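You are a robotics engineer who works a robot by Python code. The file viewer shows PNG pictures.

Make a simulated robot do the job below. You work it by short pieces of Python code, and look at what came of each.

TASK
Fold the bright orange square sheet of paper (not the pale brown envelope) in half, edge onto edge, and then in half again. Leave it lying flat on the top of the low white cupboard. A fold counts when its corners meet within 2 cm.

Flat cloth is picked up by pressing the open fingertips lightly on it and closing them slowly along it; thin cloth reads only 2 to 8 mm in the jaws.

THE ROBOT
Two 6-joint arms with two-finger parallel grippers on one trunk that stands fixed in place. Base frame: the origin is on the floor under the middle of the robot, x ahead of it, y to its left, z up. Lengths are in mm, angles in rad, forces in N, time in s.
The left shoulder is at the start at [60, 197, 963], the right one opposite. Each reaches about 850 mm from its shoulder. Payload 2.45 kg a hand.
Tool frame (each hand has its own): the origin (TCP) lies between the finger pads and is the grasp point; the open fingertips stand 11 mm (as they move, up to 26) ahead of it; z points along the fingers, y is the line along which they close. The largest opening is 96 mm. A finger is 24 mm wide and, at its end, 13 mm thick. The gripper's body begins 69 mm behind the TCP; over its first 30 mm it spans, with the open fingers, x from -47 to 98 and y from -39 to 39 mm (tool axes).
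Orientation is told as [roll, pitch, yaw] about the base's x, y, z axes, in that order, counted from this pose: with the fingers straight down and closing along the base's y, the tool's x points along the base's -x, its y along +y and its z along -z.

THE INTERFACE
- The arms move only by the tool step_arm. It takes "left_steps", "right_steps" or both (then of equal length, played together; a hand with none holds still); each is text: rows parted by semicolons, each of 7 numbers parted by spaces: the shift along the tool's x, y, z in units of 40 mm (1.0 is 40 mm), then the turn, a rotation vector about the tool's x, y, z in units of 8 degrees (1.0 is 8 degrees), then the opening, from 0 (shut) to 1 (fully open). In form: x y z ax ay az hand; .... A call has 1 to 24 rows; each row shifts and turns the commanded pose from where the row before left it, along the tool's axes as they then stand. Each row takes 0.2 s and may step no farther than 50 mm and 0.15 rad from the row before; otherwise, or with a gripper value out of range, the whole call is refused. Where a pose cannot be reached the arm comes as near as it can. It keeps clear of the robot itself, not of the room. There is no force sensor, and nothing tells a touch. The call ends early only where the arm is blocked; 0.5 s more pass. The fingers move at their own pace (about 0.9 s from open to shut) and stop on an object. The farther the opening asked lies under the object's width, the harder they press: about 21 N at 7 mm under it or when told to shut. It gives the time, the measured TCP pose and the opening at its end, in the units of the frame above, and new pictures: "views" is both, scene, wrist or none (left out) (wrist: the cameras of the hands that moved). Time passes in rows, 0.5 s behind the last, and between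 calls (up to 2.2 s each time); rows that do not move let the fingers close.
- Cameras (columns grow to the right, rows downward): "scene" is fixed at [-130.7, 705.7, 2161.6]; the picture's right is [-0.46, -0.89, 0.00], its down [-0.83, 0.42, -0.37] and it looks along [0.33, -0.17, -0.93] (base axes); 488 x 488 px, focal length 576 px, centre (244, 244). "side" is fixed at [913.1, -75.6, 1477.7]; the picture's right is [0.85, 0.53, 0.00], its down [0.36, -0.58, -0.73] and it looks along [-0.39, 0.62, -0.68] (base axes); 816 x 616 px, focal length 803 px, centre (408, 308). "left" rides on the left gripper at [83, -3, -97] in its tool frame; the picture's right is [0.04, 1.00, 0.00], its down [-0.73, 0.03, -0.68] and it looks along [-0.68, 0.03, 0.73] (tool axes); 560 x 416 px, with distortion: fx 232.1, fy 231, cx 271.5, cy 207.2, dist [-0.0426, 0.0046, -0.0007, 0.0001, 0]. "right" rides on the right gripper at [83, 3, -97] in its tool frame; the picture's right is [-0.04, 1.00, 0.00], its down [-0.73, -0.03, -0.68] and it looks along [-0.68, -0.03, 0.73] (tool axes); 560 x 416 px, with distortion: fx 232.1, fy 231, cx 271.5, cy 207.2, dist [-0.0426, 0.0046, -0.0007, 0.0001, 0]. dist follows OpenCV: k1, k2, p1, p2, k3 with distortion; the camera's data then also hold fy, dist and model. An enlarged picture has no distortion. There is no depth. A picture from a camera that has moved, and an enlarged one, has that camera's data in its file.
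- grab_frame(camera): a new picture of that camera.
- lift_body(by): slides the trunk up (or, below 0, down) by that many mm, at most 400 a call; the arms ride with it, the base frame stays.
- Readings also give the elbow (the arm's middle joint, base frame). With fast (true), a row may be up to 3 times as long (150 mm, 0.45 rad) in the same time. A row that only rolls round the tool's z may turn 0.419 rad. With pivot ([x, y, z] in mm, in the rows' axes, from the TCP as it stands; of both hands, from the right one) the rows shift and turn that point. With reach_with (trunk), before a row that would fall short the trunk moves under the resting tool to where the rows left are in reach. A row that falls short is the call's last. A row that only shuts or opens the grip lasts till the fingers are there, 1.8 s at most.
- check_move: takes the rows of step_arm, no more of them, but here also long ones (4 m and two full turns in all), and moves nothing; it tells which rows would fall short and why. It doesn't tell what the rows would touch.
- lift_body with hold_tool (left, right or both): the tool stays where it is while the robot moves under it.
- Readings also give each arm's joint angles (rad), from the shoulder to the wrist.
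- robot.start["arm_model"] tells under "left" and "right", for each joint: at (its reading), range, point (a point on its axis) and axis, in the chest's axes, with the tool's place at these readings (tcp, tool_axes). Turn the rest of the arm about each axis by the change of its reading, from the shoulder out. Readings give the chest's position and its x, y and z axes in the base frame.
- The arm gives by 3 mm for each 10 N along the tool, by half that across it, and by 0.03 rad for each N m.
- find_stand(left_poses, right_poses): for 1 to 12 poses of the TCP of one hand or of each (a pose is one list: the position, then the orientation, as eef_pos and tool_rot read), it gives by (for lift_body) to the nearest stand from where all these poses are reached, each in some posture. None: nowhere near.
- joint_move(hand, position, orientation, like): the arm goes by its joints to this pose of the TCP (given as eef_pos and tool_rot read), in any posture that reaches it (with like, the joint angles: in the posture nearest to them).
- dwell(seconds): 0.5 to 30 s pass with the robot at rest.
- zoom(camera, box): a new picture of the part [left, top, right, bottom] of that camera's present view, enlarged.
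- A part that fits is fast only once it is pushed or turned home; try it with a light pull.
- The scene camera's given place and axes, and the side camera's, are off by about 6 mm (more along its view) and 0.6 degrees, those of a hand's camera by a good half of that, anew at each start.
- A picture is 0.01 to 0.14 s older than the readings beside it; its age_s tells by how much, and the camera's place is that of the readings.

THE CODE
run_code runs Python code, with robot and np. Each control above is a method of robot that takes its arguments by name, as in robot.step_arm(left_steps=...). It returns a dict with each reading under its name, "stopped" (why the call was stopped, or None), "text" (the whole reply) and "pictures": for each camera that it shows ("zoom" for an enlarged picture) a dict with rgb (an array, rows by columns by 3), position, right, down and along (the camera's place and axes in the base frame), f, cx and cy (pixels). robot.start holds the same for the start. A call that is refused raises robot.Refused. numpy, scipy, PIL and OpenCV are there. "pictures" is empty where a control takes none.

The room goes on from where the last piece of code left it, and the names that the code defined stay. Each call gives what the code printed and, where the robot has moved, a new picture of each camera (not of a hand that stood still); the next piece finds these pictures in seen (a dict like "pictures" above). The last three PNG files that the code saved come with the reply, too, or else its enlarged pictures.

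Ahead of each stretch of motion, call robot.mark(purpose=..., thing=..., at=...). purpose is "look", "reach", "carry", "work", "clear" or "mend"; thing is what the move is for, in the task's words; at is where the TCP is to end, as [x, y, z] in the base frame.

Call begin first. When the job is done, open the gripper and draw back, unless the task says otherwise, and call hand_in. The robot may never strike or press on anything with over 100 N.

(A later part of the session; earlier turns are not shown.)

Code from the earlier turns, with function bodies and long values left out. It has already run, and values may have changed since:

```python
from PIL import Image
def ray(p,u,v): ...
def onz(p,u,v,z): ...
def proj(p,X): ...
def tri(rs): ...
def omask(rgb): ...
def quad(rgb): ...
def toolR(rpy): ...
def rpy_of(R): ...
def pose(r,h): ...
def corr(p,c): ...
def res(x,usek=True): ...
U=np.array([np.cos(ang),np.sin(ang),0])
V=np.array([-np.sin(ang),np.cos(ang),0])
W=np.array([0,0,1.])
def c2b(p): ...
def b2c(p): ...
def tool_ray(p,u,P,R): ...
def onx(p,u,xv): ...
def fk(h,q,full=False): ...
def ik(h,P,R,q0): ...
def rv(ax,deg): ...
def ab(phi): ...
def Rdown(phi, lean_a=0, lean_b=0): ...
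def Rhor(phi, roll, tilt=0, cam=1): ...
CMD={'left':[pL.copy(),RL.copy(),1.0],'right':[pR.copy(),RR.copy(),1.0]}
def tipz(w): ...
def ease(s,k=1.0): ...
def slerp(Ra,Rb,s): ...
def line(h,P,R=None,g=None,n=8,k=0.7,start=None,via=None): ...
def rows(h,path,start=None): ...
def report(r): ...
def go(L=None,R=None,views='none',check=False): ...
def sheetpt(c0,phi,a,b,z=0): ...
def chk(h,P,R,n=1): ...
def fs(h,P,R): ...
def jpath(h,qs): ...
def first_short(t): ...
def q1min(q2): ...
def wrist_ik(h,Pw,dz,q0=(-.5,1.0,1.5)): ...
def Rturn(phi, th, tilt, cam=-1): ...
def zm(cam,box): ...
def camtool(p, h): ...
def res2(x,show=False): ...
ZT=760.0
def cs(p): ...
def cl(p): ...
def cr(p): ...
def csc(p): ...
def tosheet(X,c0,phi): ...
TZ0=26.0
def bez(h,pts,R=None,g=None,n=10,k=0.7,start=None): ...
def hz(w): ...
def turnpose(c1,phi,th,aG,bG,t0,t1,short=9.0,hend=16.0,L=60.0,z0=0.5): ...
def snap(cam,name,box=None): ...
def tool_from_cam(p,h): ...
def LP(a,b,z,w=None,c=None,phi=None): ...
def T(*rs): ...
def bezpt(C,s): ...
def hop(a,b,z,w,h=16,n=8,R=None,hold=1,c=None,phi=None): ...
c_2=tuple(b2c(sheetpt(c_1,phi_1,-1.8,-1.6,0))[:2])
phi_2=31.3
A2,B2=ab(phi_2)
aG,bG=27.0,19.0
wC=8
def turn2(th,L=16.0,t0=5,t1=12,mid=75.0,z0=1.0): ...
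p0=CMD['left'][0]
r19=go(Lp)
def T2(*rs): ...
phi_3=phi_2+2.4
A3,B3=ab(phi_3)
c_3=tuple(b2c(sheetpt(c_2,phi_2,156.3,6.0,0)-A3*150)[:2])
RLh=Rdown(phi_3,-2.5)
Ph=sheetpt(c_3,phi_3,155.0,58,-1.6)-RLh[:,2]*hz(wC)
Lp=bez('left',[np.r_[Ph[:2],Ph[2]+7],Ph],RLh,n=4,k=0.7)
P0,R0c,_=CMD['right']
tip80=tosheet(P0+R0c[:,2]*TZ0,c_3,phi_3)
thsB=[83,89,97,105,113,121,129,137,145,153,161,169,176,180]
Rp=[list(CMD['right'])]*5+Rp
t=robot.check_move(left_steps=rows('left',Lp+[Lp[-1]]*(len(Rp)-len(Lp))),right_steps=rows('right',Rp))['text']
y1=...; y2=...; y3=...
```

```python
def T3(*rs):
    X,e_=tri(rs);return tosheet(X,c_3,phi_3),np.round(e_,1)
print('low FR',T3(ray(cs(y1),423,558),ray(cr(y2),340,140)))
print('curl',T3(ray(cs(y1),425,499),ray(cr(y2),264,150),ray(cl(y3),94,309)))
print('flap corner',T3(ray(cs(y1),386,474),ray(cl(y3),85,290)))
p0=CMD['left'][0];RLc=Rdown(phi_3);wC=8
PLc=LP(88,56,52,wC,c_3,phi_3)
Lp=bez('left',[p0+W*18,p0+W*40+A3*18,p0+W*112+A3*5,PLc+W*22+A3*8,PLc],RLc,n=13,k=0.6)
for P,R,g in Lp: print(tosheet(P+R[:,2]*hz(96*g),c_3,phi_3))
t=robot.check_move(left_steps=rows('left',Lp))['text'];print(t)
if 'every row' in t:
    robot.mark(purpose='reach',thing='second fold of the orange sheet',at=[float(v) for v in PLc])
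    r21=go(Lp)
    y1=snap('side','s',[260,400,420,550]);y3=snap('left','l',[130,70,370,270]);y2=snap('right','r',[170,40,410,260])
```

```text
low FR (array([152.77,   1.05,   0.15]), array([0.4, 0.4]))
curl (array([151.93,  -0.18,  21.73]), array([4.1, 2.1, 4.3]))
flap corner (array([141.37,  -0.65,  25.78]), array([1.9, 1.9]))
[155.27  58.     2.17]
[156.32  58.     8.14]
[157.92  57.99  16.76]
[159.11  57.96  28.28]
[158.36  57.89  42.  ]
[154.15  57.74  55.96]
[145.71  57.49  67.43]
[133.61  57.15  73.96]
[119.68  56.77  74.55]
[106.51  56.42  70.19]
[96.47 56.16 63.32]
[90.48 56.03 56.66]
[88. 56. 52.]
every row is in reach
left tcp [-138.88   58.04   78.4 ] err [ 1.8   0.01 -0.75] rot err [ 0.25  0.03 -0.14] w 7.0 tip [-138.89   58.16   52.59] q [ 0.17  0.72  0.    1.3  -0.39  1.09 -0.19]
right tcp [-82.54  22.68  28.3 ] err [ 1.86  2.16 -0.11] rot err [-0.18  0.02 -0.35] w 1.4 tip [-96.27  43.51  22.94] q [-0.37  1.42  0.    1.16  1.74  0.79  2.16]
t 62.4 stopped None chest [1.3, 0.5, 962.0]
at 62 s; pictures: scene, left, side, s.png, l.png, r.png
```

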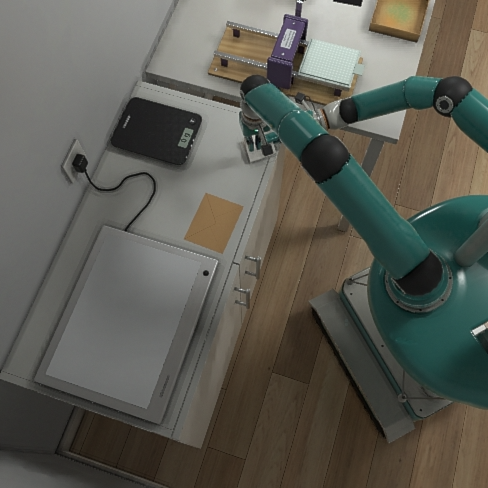

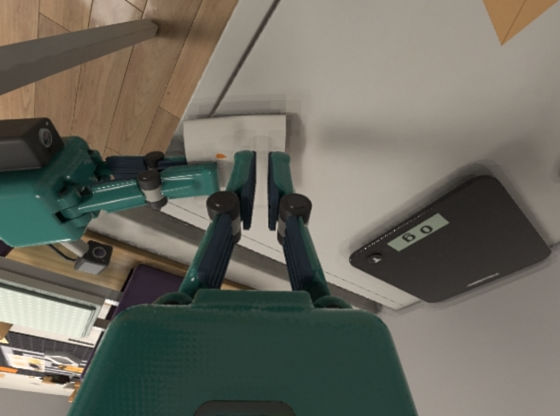

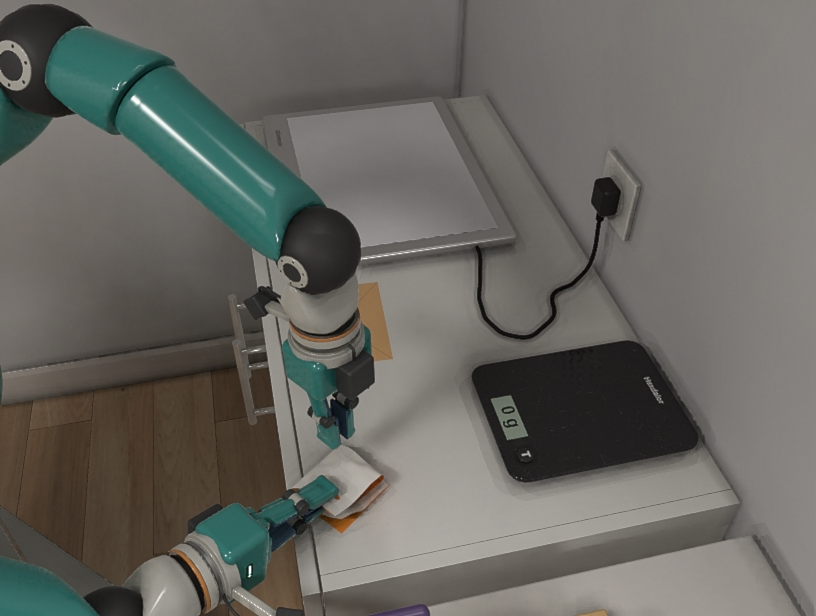

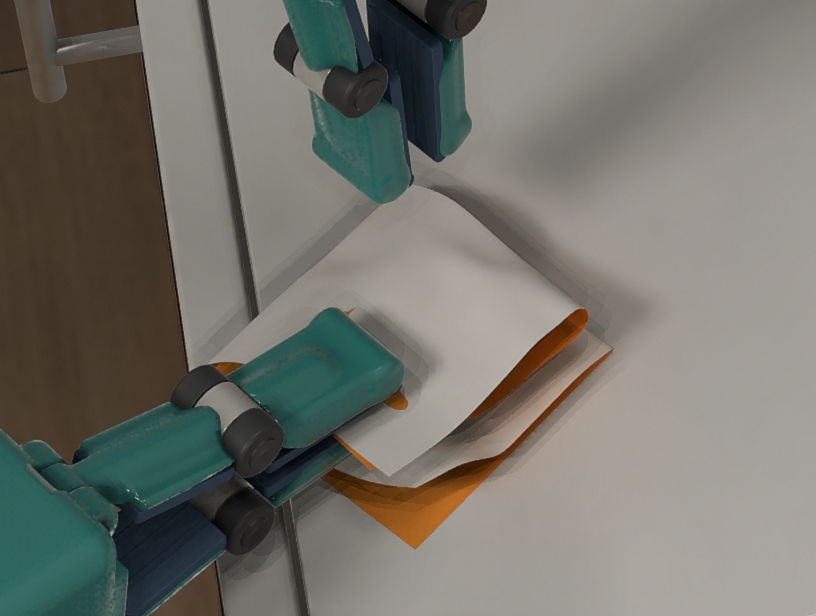

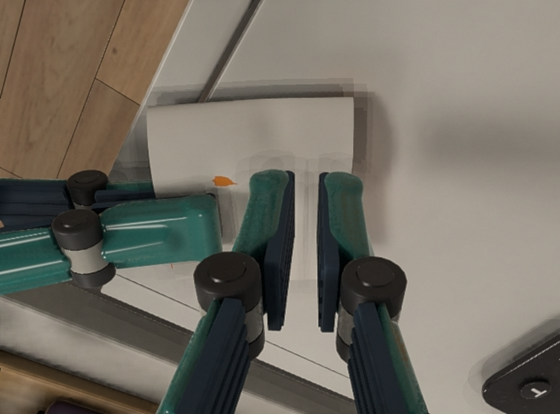

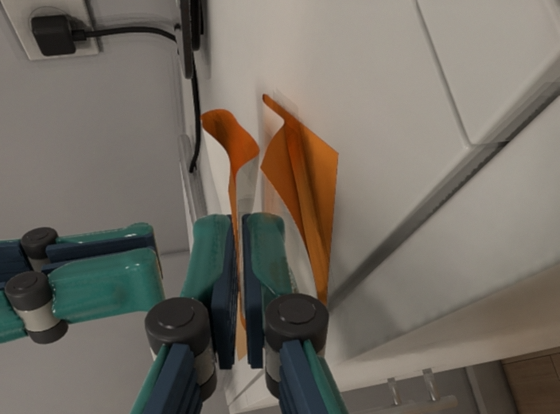

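```python
print('low FR',T3(ray(cs(y1),415,549),ray(cr(y2),338,153)))
print('low rear',T3(ray(cs(y1),613,349),ray(cr(y2),264,94)))
print('flap rear',T3(ray(cs(y1),585,311),ray(cr(y2),204,112)))
print('flap front (z=27)',tosheet(onz(cs(y1),388,477,ZT+26.5),c_3,phi_3))
print('curl',tosheet(tri([ray(cs(y1),416,487),ray(cr(y2),261,166)])[0],c_3,phi_3))
for z in (4,8,12): print('hinge',tosheet(onz(cl(y3),353,98,ZT+z),c_3,phi_3),tosheet(onz(cl(y3),148,109,ZT+z),c_3,phi_3))
print('L tip',tosheet(pose(r21,'left')[0]+pose(r21,'left')[1][:,2]*26,c_3,phi_3),'R tip',tosheet(pose(r21,'right')[0]+pose(r21,'right')[1][:,2]*26,c_3,phi_3))
```

```text
low FR (array([150.15,   1.27,   0.59]), array([0.1, 0.1]))
low rear (array([145.04,  75.78,   1.03]), array([0.2, 0.2]))
flap rear (array([143.97,  66.99,  25.74]), array([0.5, 0.5]))
flap front (z=27) [143.98   0.3   26.5 ]
curl [147.28   5.89  19.3 ]
hinge [72.96 71.33  4.  ] [80.33 -5.33  4.  ]
hinge [71.42 71.02  8.  ] [78.62 -3.87  8.  ]
hinge [69.87 70.7  12.  ] [76.9  -2.42 12.  ]
L tip [89.56 55.11 52.4 ] R tip [116.89  19.75  22.83]
at 62 s; pictures: none, as the robot has not moved
```

```python
phi_4=phi_3+2.0
P0,R0c,_=CMD['right'];tip=tosheet(P0+R0c[:,2]*TZ0,c_3,phi_3)
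Rn=rv(W,2.0)@R0c
Pn=sheetpt(c_3,phi_3,tip[0]+4.0,tip[1]+0.5,11.8)-Rn[:,2]*TZ0
Rp=bez('right',[P0+(Pn-P0)*[.8,.8,.35],Pn],Rn,n=5,k=0.7)
Pe=LP(79,59,-3.5,wC,c_3,phi_3)
Lp=[list(CMD['left'])]*2+bez('left',[LP(84,58,28,wC,c_3,phi_3),LP(80,59,10,wC,c_3,phi_3),Pe],Rdown(phi_4),n=10,k=0.8);Lp+=[Lp[-1]]
t=robot.check_move(left_steps=rows('left',Lp),right_steps=rows('right',Rp+[Rp[-1]]*(len(Lp)-len(Rp))))['text'];print(t)
if 'every row' in t:
    robot.mark(purpose='work',thing='second fold of the orange sheet',at=[float(v) for v in Pe])
    r22=go(Lp,Rp)
    y1=snap('side','s',[260,400,420,550]);y3=snap('left','l',[130,90,370,290]);y2=snap('right','r',[170,40,410,260])
```

```text
every row is in reach
left tcp [-147.09   54.53   26.6 ] err [ 2.74 -1.    2.95] rot err [ 0.05 -0.17 -0.02] w 7.0 tip [-147.01   54.55    0.79] q [ 0.21  0.77  0.    1.38 -0.42  0.96 -0.14]
right tcp [-80.49  25.43  18.9 ] err [0.14 1.77 1.69] rot err [ 0.14 -0.04 -0.17] w 1.4 tip [-94.99  45.76  13.64] q [-0.35  1.47  0.    1.06  1.65  0.82  2.24]
t 65.1 stopped None chest [0.5, 0.2, 962.1]
at 65 s; pictures: scene, right, left, side, s.png, l.png, r.png
```

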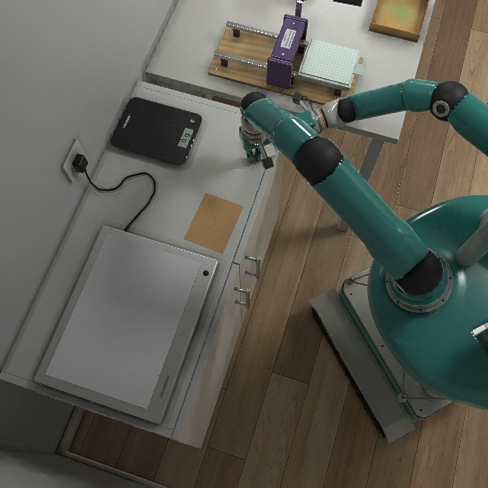

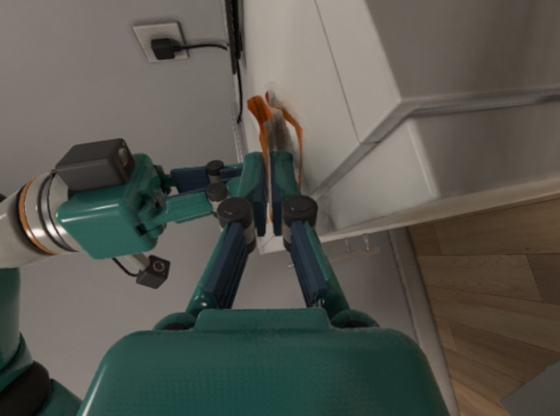

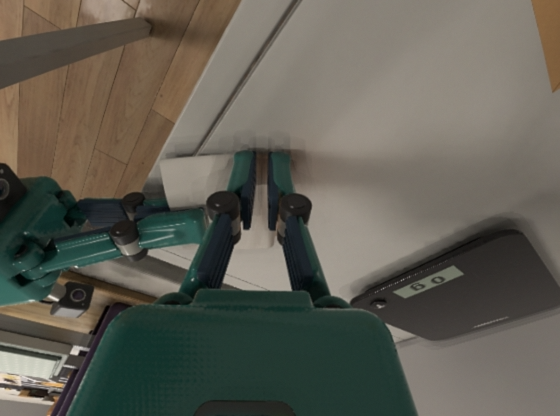

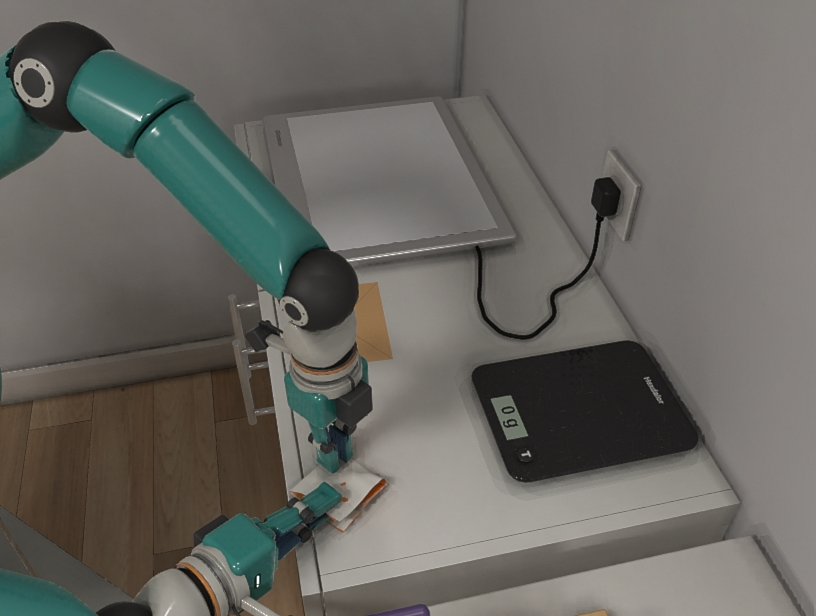

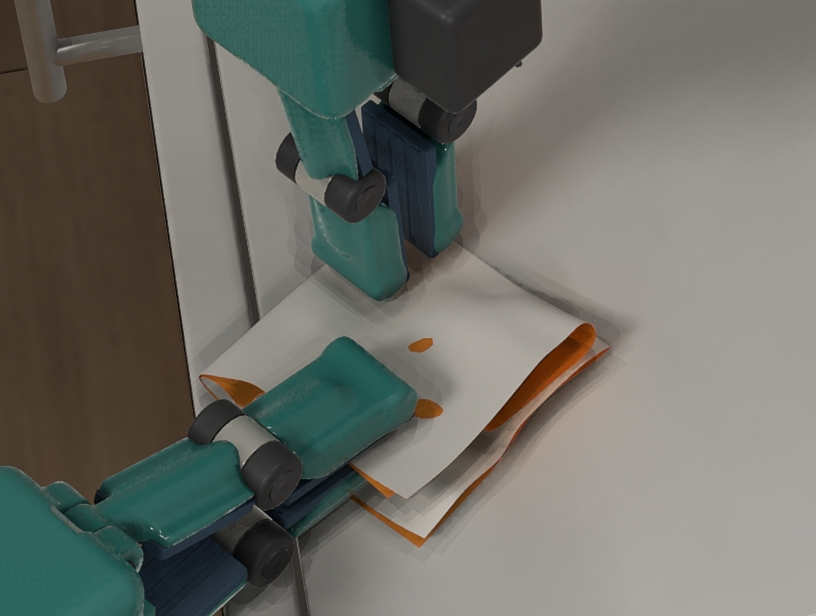

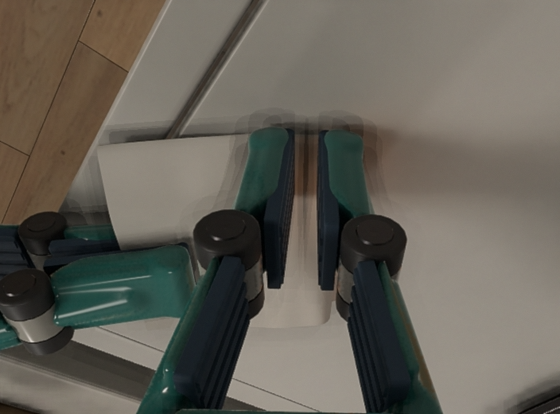

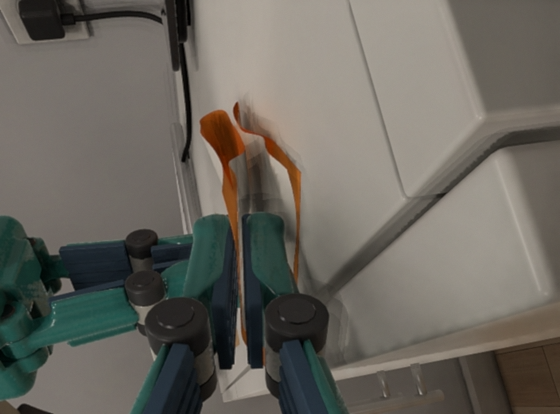

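```python
P0,R0c,_=CMD['right'];gO=9/96
Rp=[[P0+W*3.5,R0c,0.0],[P0+W*6.5,R0c,gO],[P0+W*7,R0c,gO],[P0+W*7,R0c,gO]]
for db,dz in ((4,0),(12,0),(22,0),(31,3),(36,8)): Rp.append([P0+W*(7+dz)-R0c[:,2]*db,R0c,gO])
print([b2c(Rp[-1][0]+R0c@k) for k in ([98,0,-97],[0,0,-222])])
shift=V*38-U*8
Pl,Rl,gl=CMD['left']
Lp=[list(CMD['left'])]*7+line('left',Pl+shift+W*1.2,n=7,k=0.8)
t=robot.check_move(left_steps=rows('left',Lp),right_steps=rows('right',Rp+[Rp[-1]]*(len(Lp)-len(Rp))))['text'];print(t)
if 'every row' in t:
    robot.mark(purpose='carry',thing='folded orange sheet',at=[float(v) for v in Lp[-1][0]])
    r23=go(Lp,Rp)
    y1=snap('side','s',[290,390,450,540]);y3=snap('left','l',[130,90,370,290]);y2=snap('right','r',[190,30,370,190])
```

```text
[array([ 74.87, -24.8 ,  59.86]), array([  66.64, -181.28,   85.85])]
every row is in reach
left tcp [-156.46   93.44   26.8 ] err [ 1.37 -0.09  1.95] rot err [ 0.08 -0.01  0.09] w 7.0 tip [-156.45   93.48    0.99] q [ 0.26  0.84  0.    1.19 -0.39  1.05 -0.24]
right tcp [-59.92  -4.04  39.4 ] err [ 0.16  0.9  -0.29] rot err [ 0.11  0.01 -0.17] w 9.1 tip [-74.63  16.57  34.06] q [-0.31  1.34  0.    1.24  1.66  0.85  2.17]
t 68.2 stopped None chest [0.8, 0.2, 962.0]
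at 68 s; pictures: scene, right, left, side, s.png, l.png, r.png
```

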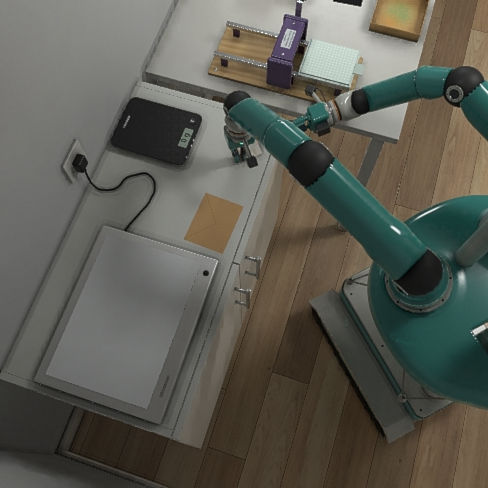

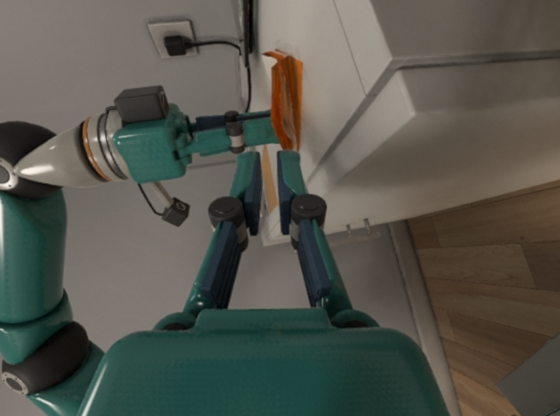

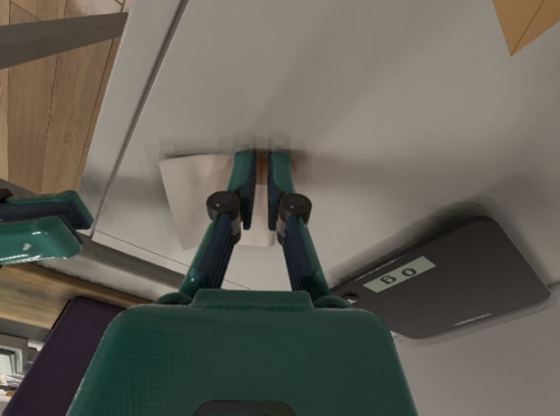

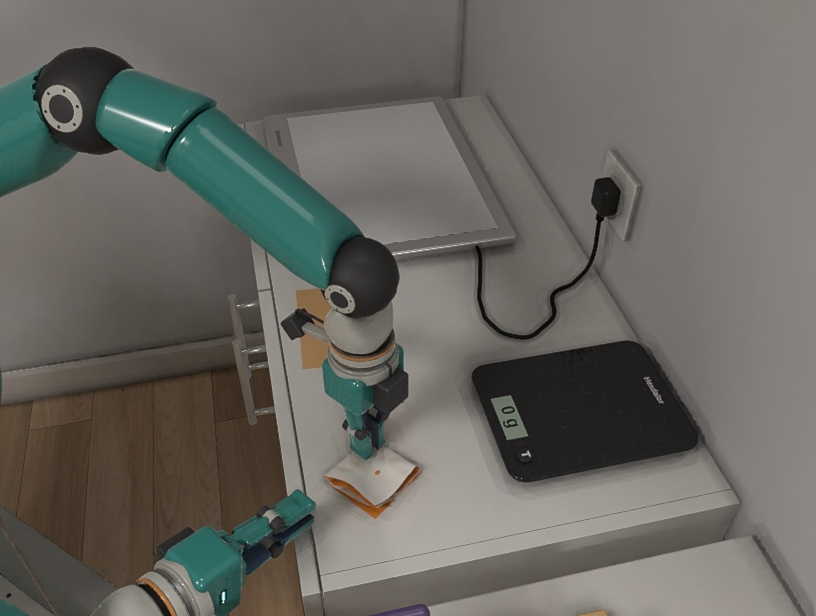

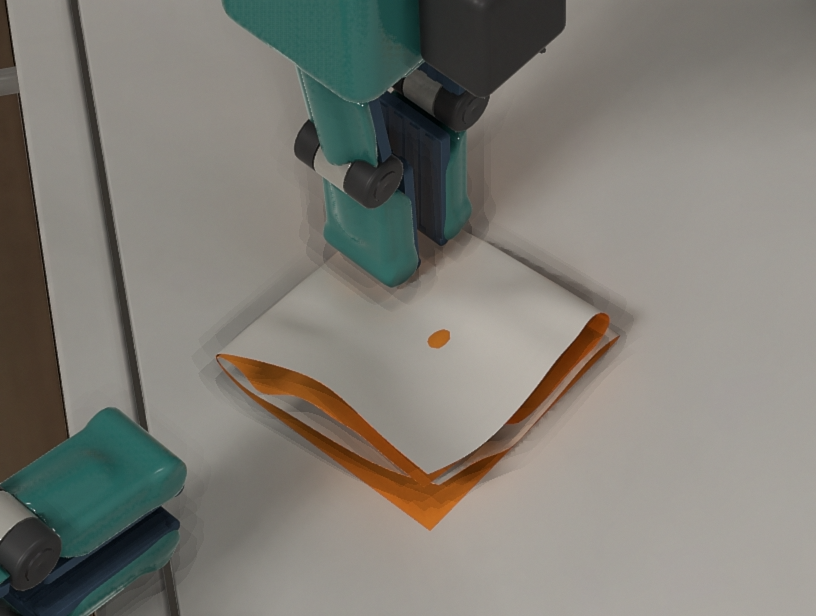

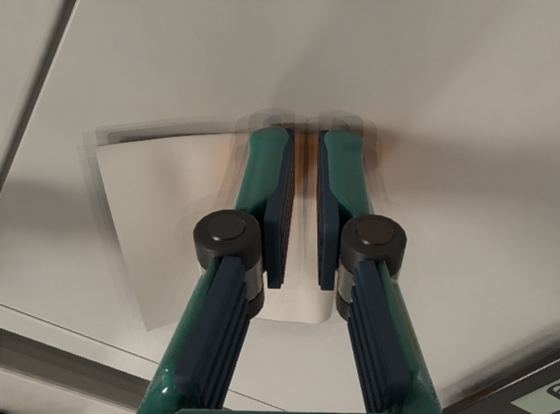

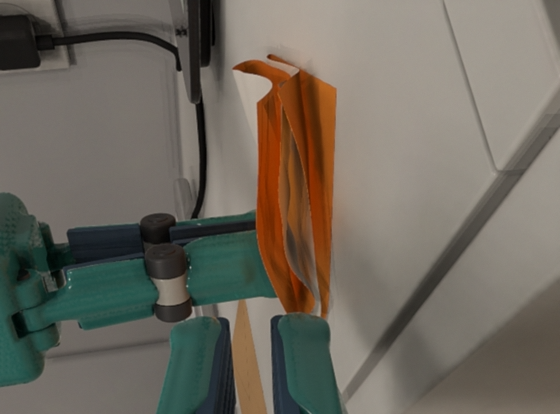

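```python
c_5=(c_3[0]-8,c_3[1]+38);phi_5=phi_3
def T5(*rs):
    X,e_=tri(rs);return tosheet(X,c_5,phi_5),np.round(e_,1)
print('low FR',T5(ray(cs(y1),430,531),ray(cr(y2),337,88)))
print('curl',T5(ray(cs(y1),437,485),ray(cr(y2),300,69)))
print('inner top',T5(ray(cs(y1),425,481),ray(cr(y2),279,90)))
print('top',T5(ray(cs(y1),428,475),ray(cr(y2),257,102),ray(cl(y3),147,331)))
print('low rear',T5(ray(cs(y1),620,336),ray(cr(y2),268,56)))
print('top rear',T5(ray(cs(y1),605,314),ray(cr(y2),233,69)))
print('crease2 front',T5(ray(cs(y1),216,356),ray(cl(y3),96,145)))
print('crease2 at finger',tosheet(onz(cl(y3),248,134,ZT+2),c_5,phi_5),'crease1 near finger',tosheet(onz(cs(y1),475,234,ZT+2),c_5,phi_5))
```

```text
low FR (array([148.45,   0.35,  -0.22]), array([0.1, 0.1]))
curl (array([148.92,   6.21,   9.48]), array([3.6, 3.6]))
inner top (array([146.95,   2.68,  15.27]), array([2., 2.]))
top (array([146.74,   2.06,  20.64]), array([0.1, 0.1, 0.1]))
low rear (array([143.56,  74.93,   1.17]), array([0.3, 0.3]))
top rear (array([142.01,  70.13,  14.6 ]), array([0.8, 0.8]))
crease2 front (array([75.21, -3.85,  6.96]), array([0., 0.]))
crease2 at finger [70.8  39.97  2.  ] crease1 near finger [93.84 72.18  2.  ]
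at 68 s; pictures: none, as the robot has not moved
```

```python
Lp,Pe=hop(78,11,-6.5,wC,h=22,n=8,R=Rdown(phi_5+3),hold=2,c=c_5,phi=phi_5)
t=robot.check_move(left_steps=rows('left',Lp))['text'];print(t)
if 'every row' in t:
    robot.mark(purpose='work',thing='second fold of the orange sheet',at=[float(v) for v in Pe])
    r24=go(Lp)
    y1=snap('side','s',[290,390,450,540]);y3=snap('left','l',[170,90,410,290]);y2=snap('right','r',[190,30,370,190])
```

```text
every row is in reach
left tcp [-133.16   53.29   27.3 ] err [-1.13  0.24  6.65] rot err [ 0.47  0.14 -0.05] w 7.0 tip [-133.22   53.5     1.49] q [ 0.18  0.8   0.    1.33 -0.42  0.98 -0.09]
right tcp [-60.2   -4.32  39.3 ] err [-0.12  0.62 -0.39] rot err [ 0.11  0.01 -0.17] w 9.1 tip [-74.91  16.29  33.96] q [-0.31  1.34  0.    1.24  1.66  0.85  2.17]
t 70.3 stopped None chest [-0.6, -0.4, 961.5]
at 70 s; pictures: scene, left, side, s.png, l.png, r.png
```

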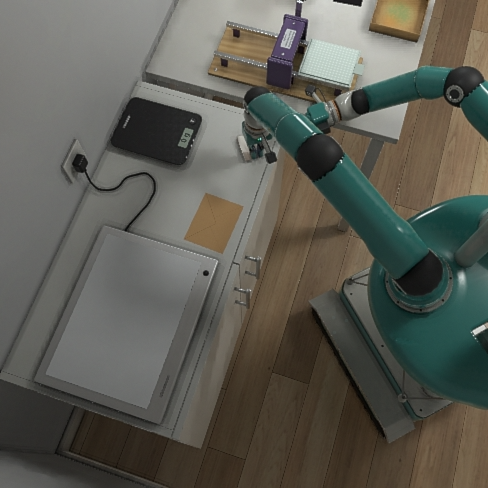

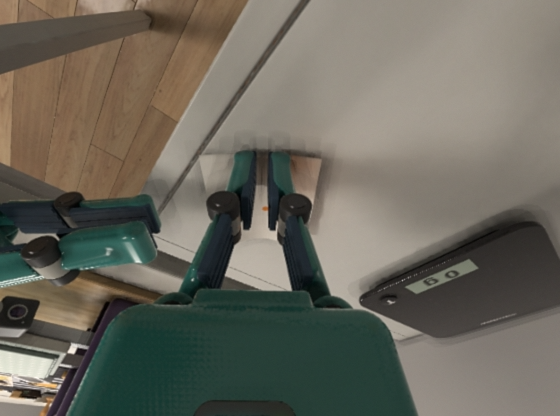

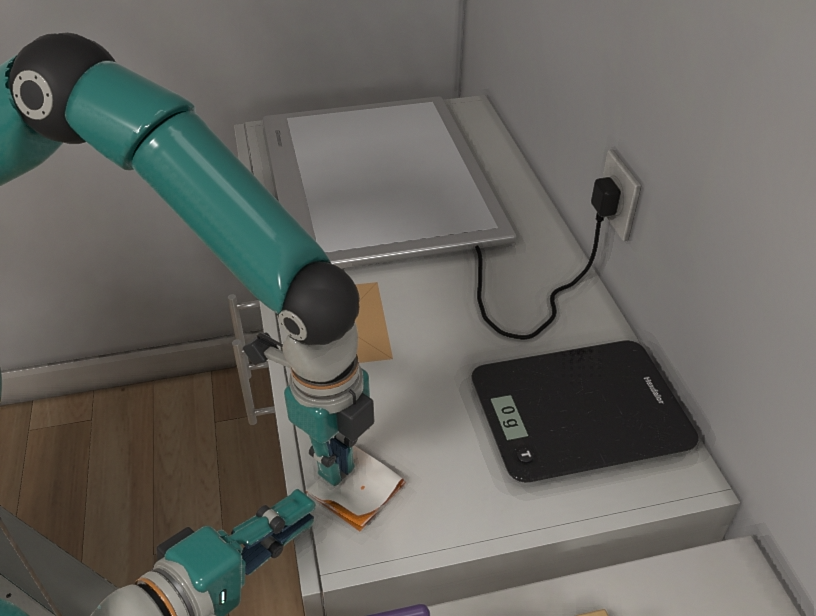

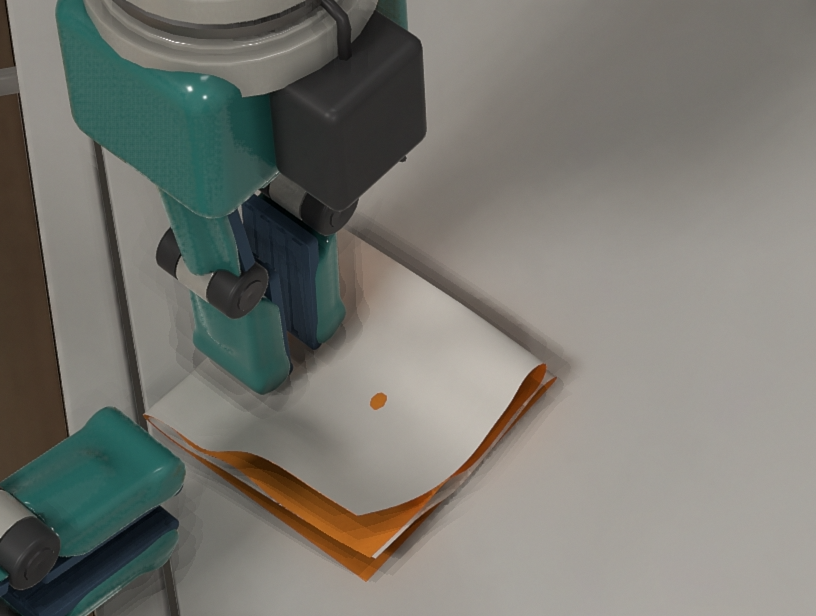

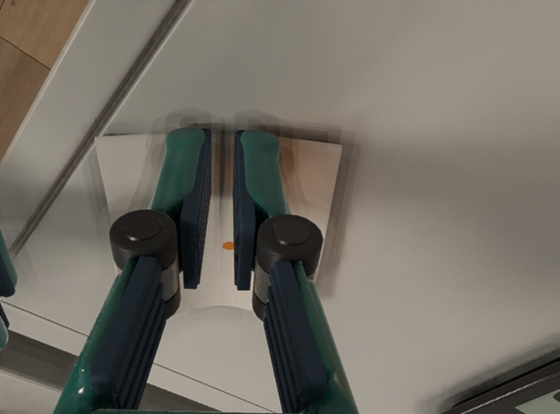

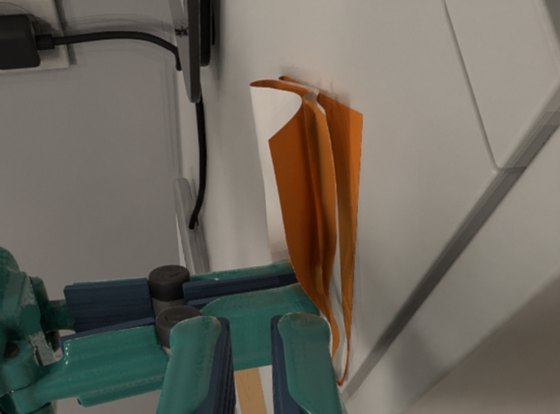

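```python
print('low FR',T5(ray(cs(y1),367,582),ray(cr(y2),363,114)))
print('top',T5(ray(cs(y1),356,515),ray(cr(y2),268,141)))
print('low rear',T5(ray(cs(y1),557,377),ray(cr(y2),279,77)))
print('crease2 front',T5(ray(cs(y1),143,416),ray(cl(y3),95,137),ray(cr(y2),341,386)))
print('crease2 rear',T5(ray(cs(y1),345,229),ray(cl(y3),342,145)))
p0=CMD['left'][0]
robot.mark(purpose='clear',thing='folded orange sheet',at=[float(v) for v in p0+W*48])
r25=go(line('left',p0+W*48,n=6,k=0.9))
y1=snap('side','s',[290,390,450,540]);y3=snap('left','l',[170,70,410,270]);y2=snap('right','r',[190,30,370,190])
```

```text
low FR (array([147.25, -20.36,  -0.14]), array([0., 0.]))
top (array([142.94, -18.47,  22.35]), array([0.1, 0.1]))
low rear (array([140.95,  53.86,   2.23]), array([0.2, 0.2]))
crease2 front (array([ 72.11, -27.05,   1.86]), array([0.4, 0.9, 0.6]))
crease2 rear (array([67.5 , 47.86,  2.17]), array([1.5, 1.5]))
left tcp [-131.04   53.28   68.6 ] err [ 0.99  0.24 -0.05] rot err [ 0.02  0.16 -0.05] w 7.0 tip [-131.11   53.29   42.79] q [ 0.16  0.74  0.    1.3  -0.4   1.07 -0.11]
right tcp [-59.85  -3.69  39.  ] err [ 0.23  1.25 -0.69] rot err [ 0.14 -0.04 -0.17] w 9.1 tip [-74.55  16.93  33.66] q [-0.31  1.34  0.    1.24  1.66  0.85  2.17]
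t 72.1 stopped None chest [-0.3, 1.1, 961.9]
at 72 s; pictures: scene, left, side, s.png, l.png, r.png
```

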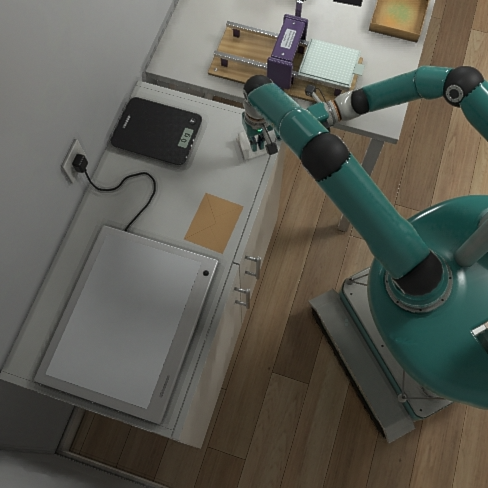

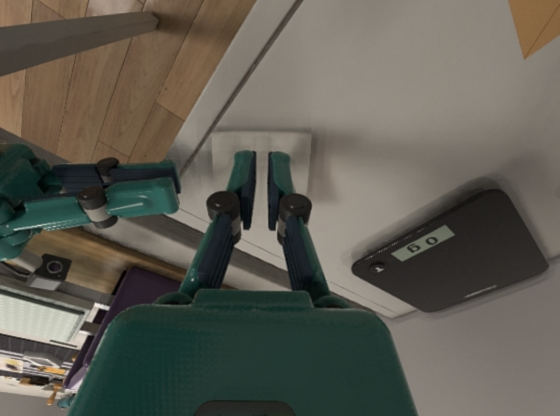

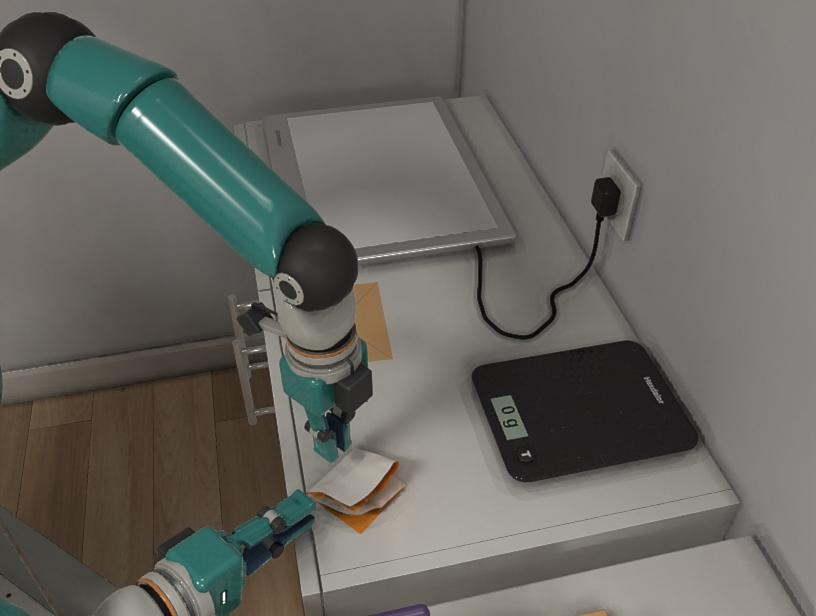

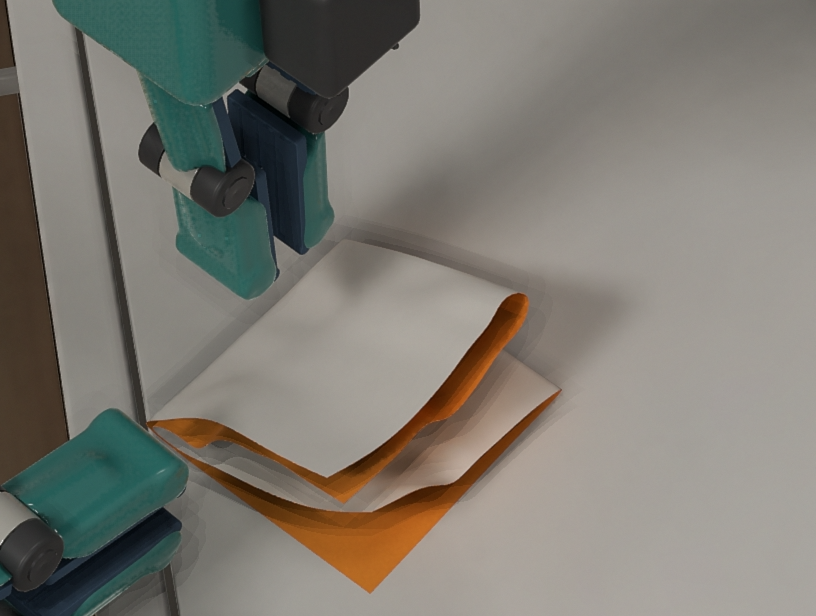

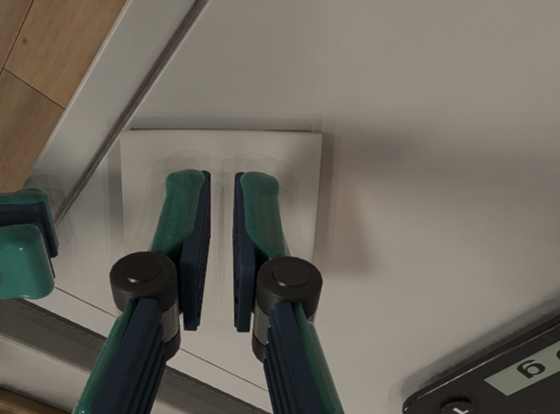

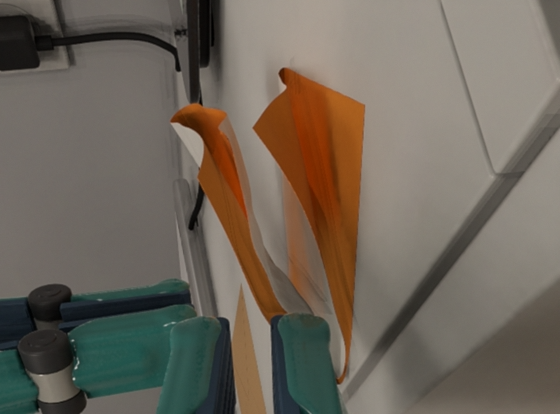

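```python
print('low FR',T5(ray(cs(y1),370,594),ray(cr(y2),365,105)))
print('curl',T5(ray(cs(y1),372,513),ray(cr(y2),253,127)))
print('inner top',T5(ray(cs(y1),343,503),ray(cr(y2),218,126)))
print('top',T5(ray(cs(y1),328,477),ray(cr(y2),198,176)))
print('low rear',T5(ray(cs(y1),562,390),ray(cr(y2),283,68)))
print('top rear',T5(ray(cs(y1),524,295),ray(cr(y2),173,117)))
print('crease2 front',T5(ray(cs(y1),147,424),ray(cl(y3),121,131),ray(cr(y2),340,385)))
print('crease2 rear',T5(ray(cs(y1),343,239),ray(cl(y3),322,133)))
ya=snap('side','s',[310,440,420,540]);yb=snap('scene','sc',[225,115,285,175]);yc=snap('right','r',[235,50,325,190])
```

```text
low FR (array([150.21, -22.22,  -0.02]), array([0., 0.]))
curl (array([146.55, -16.6 ,  25.07]), array([0., 0.]))
inner top (array([147.08, -23.57,  35.1 ]), array([2.4, 2.4]))
top (array([139.21, -23.09,  39.78]), array([0.1, 0.1]))
low rear (array([144.13,  52.52,   0.87]), array([0.1, 0.1]))
top rear (array([135.1 ,  47.47,  38.54]), array([0.8, 0.8]))
crease2 front (array([ 75.98, -28.74,   3.42]), array([0.4, 0.3, 0.5]))
crease2 rear (array([70.19, 45.55,  3.57]), array([0.5, 0.5]))
at 72 s; pictures: s.png, sc.png, r.png
```

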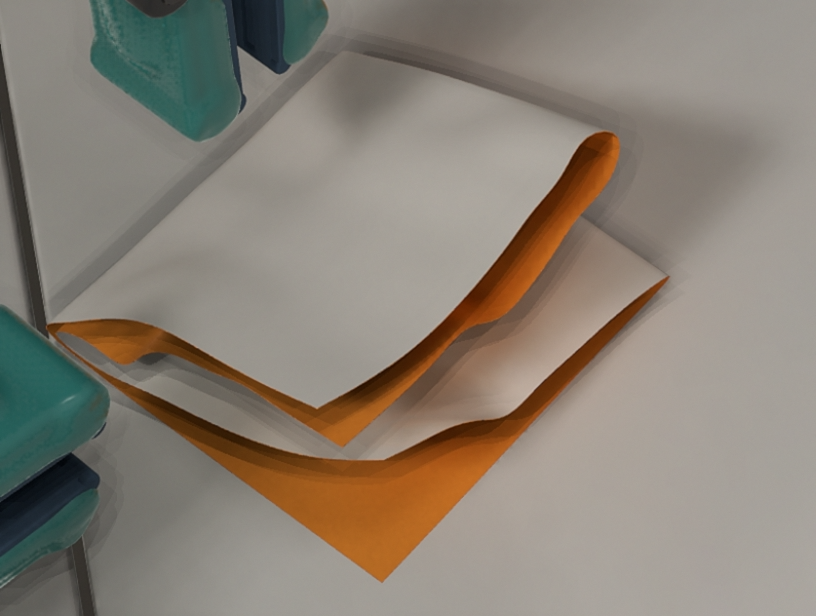

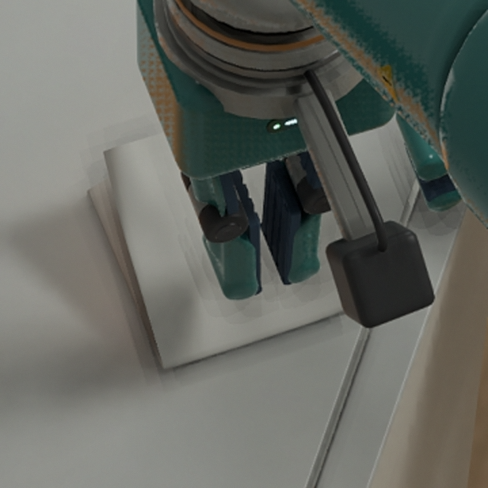

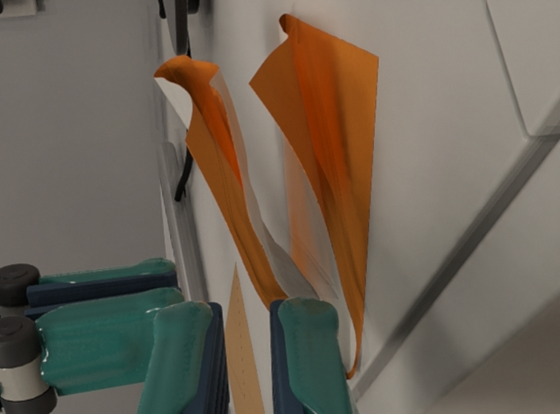

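```python
phi_6=phi_5+4.5
def stamp(a,b,depth=6.0,hold=4,c=None,phi=None,yaw=None,up=44,w=None,n=8):
    w=w or wC
    Pe=LP(a,b,-depth,w,c,phi);p0=CMD['left'][0];R=Rdown(yaw)
    top=Pe+W*(up+depth)
    L_=bez('left',[np.r_[top[:2],max(p0[2],top[2])],Pe+W*22,Pe],R,n=n,k=0.8)
    L_+=[L_[-1]]*hold
    L_+=line('left',top,R,n=5,k=0.9,start=L_[-1])
    return L_,Pe
Lp,Pe=stamp(76.5,39.5,7,6,c_5,phi_5,phi_6)
robot.mark(purpose='work',thing='second fold of the orange sheet',at=[float(v) for v in Pe])
r26=go(Lp)
y1=snap('side','s',[290,390,450,540]);y3=snap('left','l',[130,70,370,270]);y2=snap('right','r',[190,30,370,190])
```

```text
left tcp [-147.67   75.25   71.2 ] err [ 1.42 -0.67  0.05] rot err [-0.15  0.1   0.  ] w 7.0 tip [-147.71   75.18   45.39] q [ 0.21  0.76  0.    1.23 -0.38  1.11 -0.16]
right tcp [-59.85  -3.69  39.1 ] err [ 0.23  1.25 -0.59] rot err [ 0.14 -0.04 -0.17] w 9.1 tip [-74.55  16.93  33.76] q [-0.31  1.34  0.    1.24  1.66  0.85  2.17]
t 76.2 stopped None chest [-0.3, 1.1, 961.8]
at 76 s; pictures: scene, left, side, s.png, l.png, r.png
```

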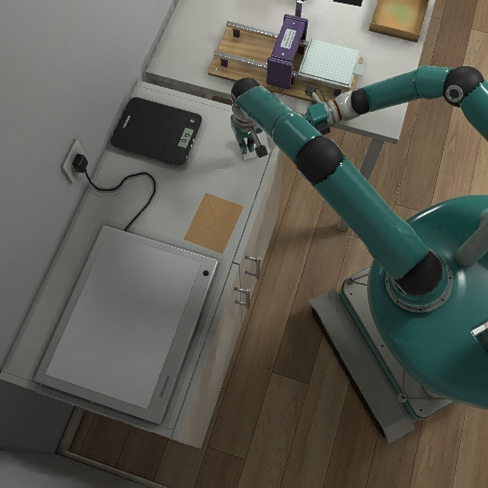

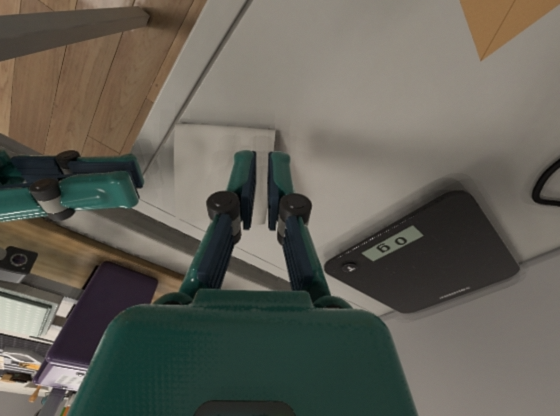

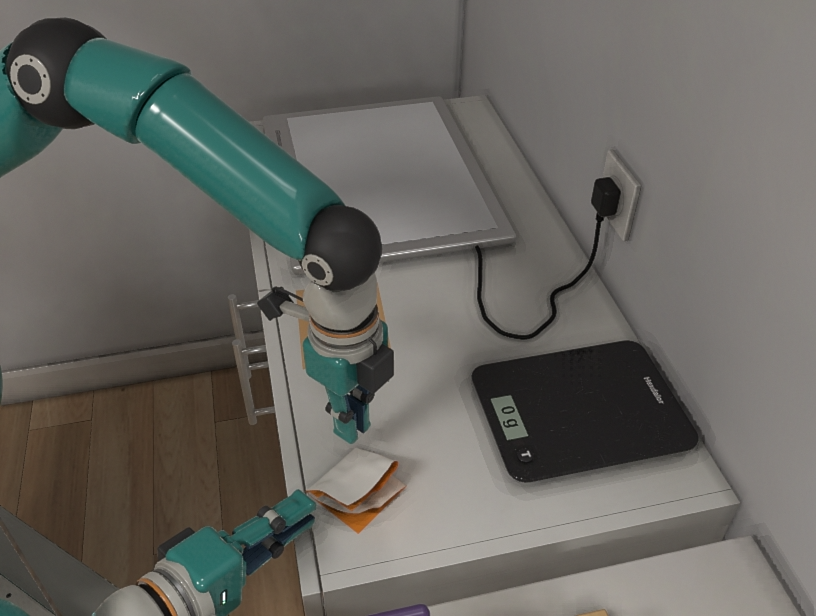

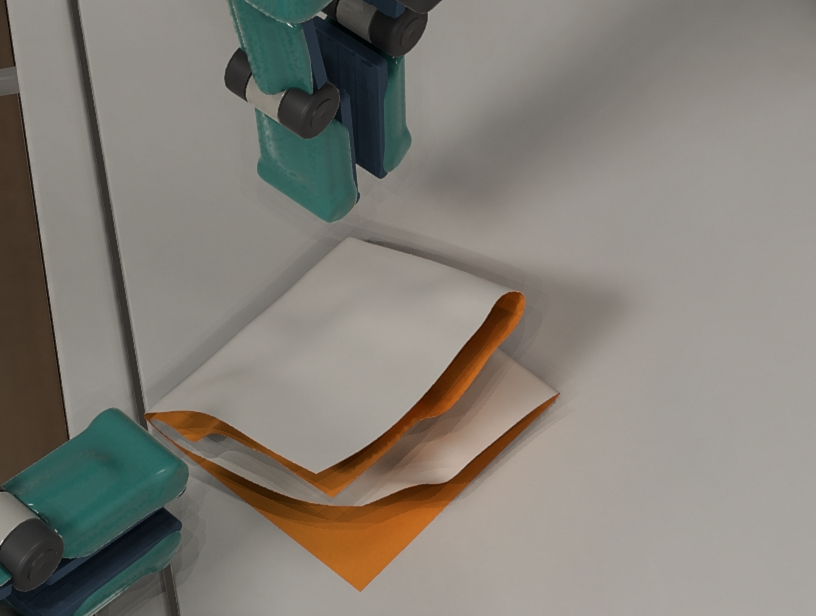

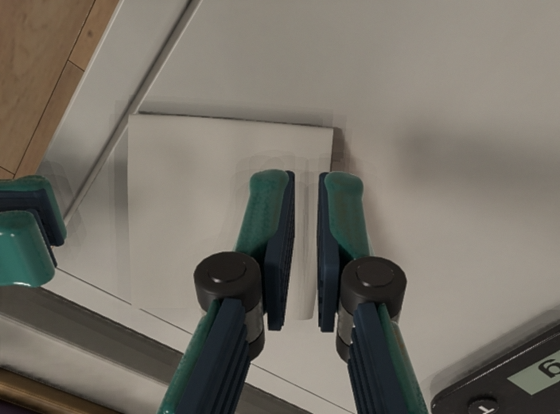

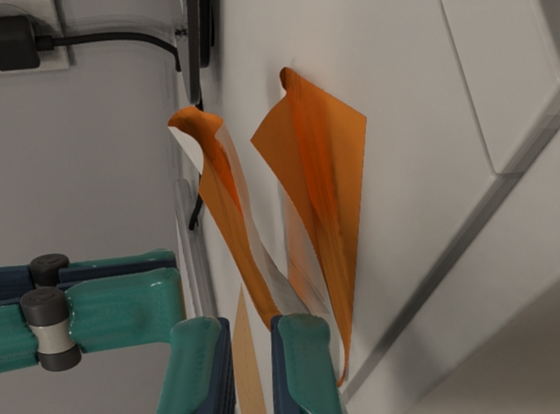

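```python
def big(cam,name,box,gain=1.5,scale=1.5):
    p=zm(cam,box);im=np.clip(p['rgb'].astype(float)*gain,0,255).astype(np.uint8)
    Image.fromarray(im).resize((int(im.shape[1]*scale),int(im.shape[0]*scale)),Image.LANCZOS).save(name+'.png');return p
ya=big('side','s',[300,470,370,535]);yb=big('side','s2',[350,450,420,515]);yc=big('right','r',[235,50,325,190],scale=2)
```

```text
at 76 s; pictures: s.png, s2.png, r.png
```

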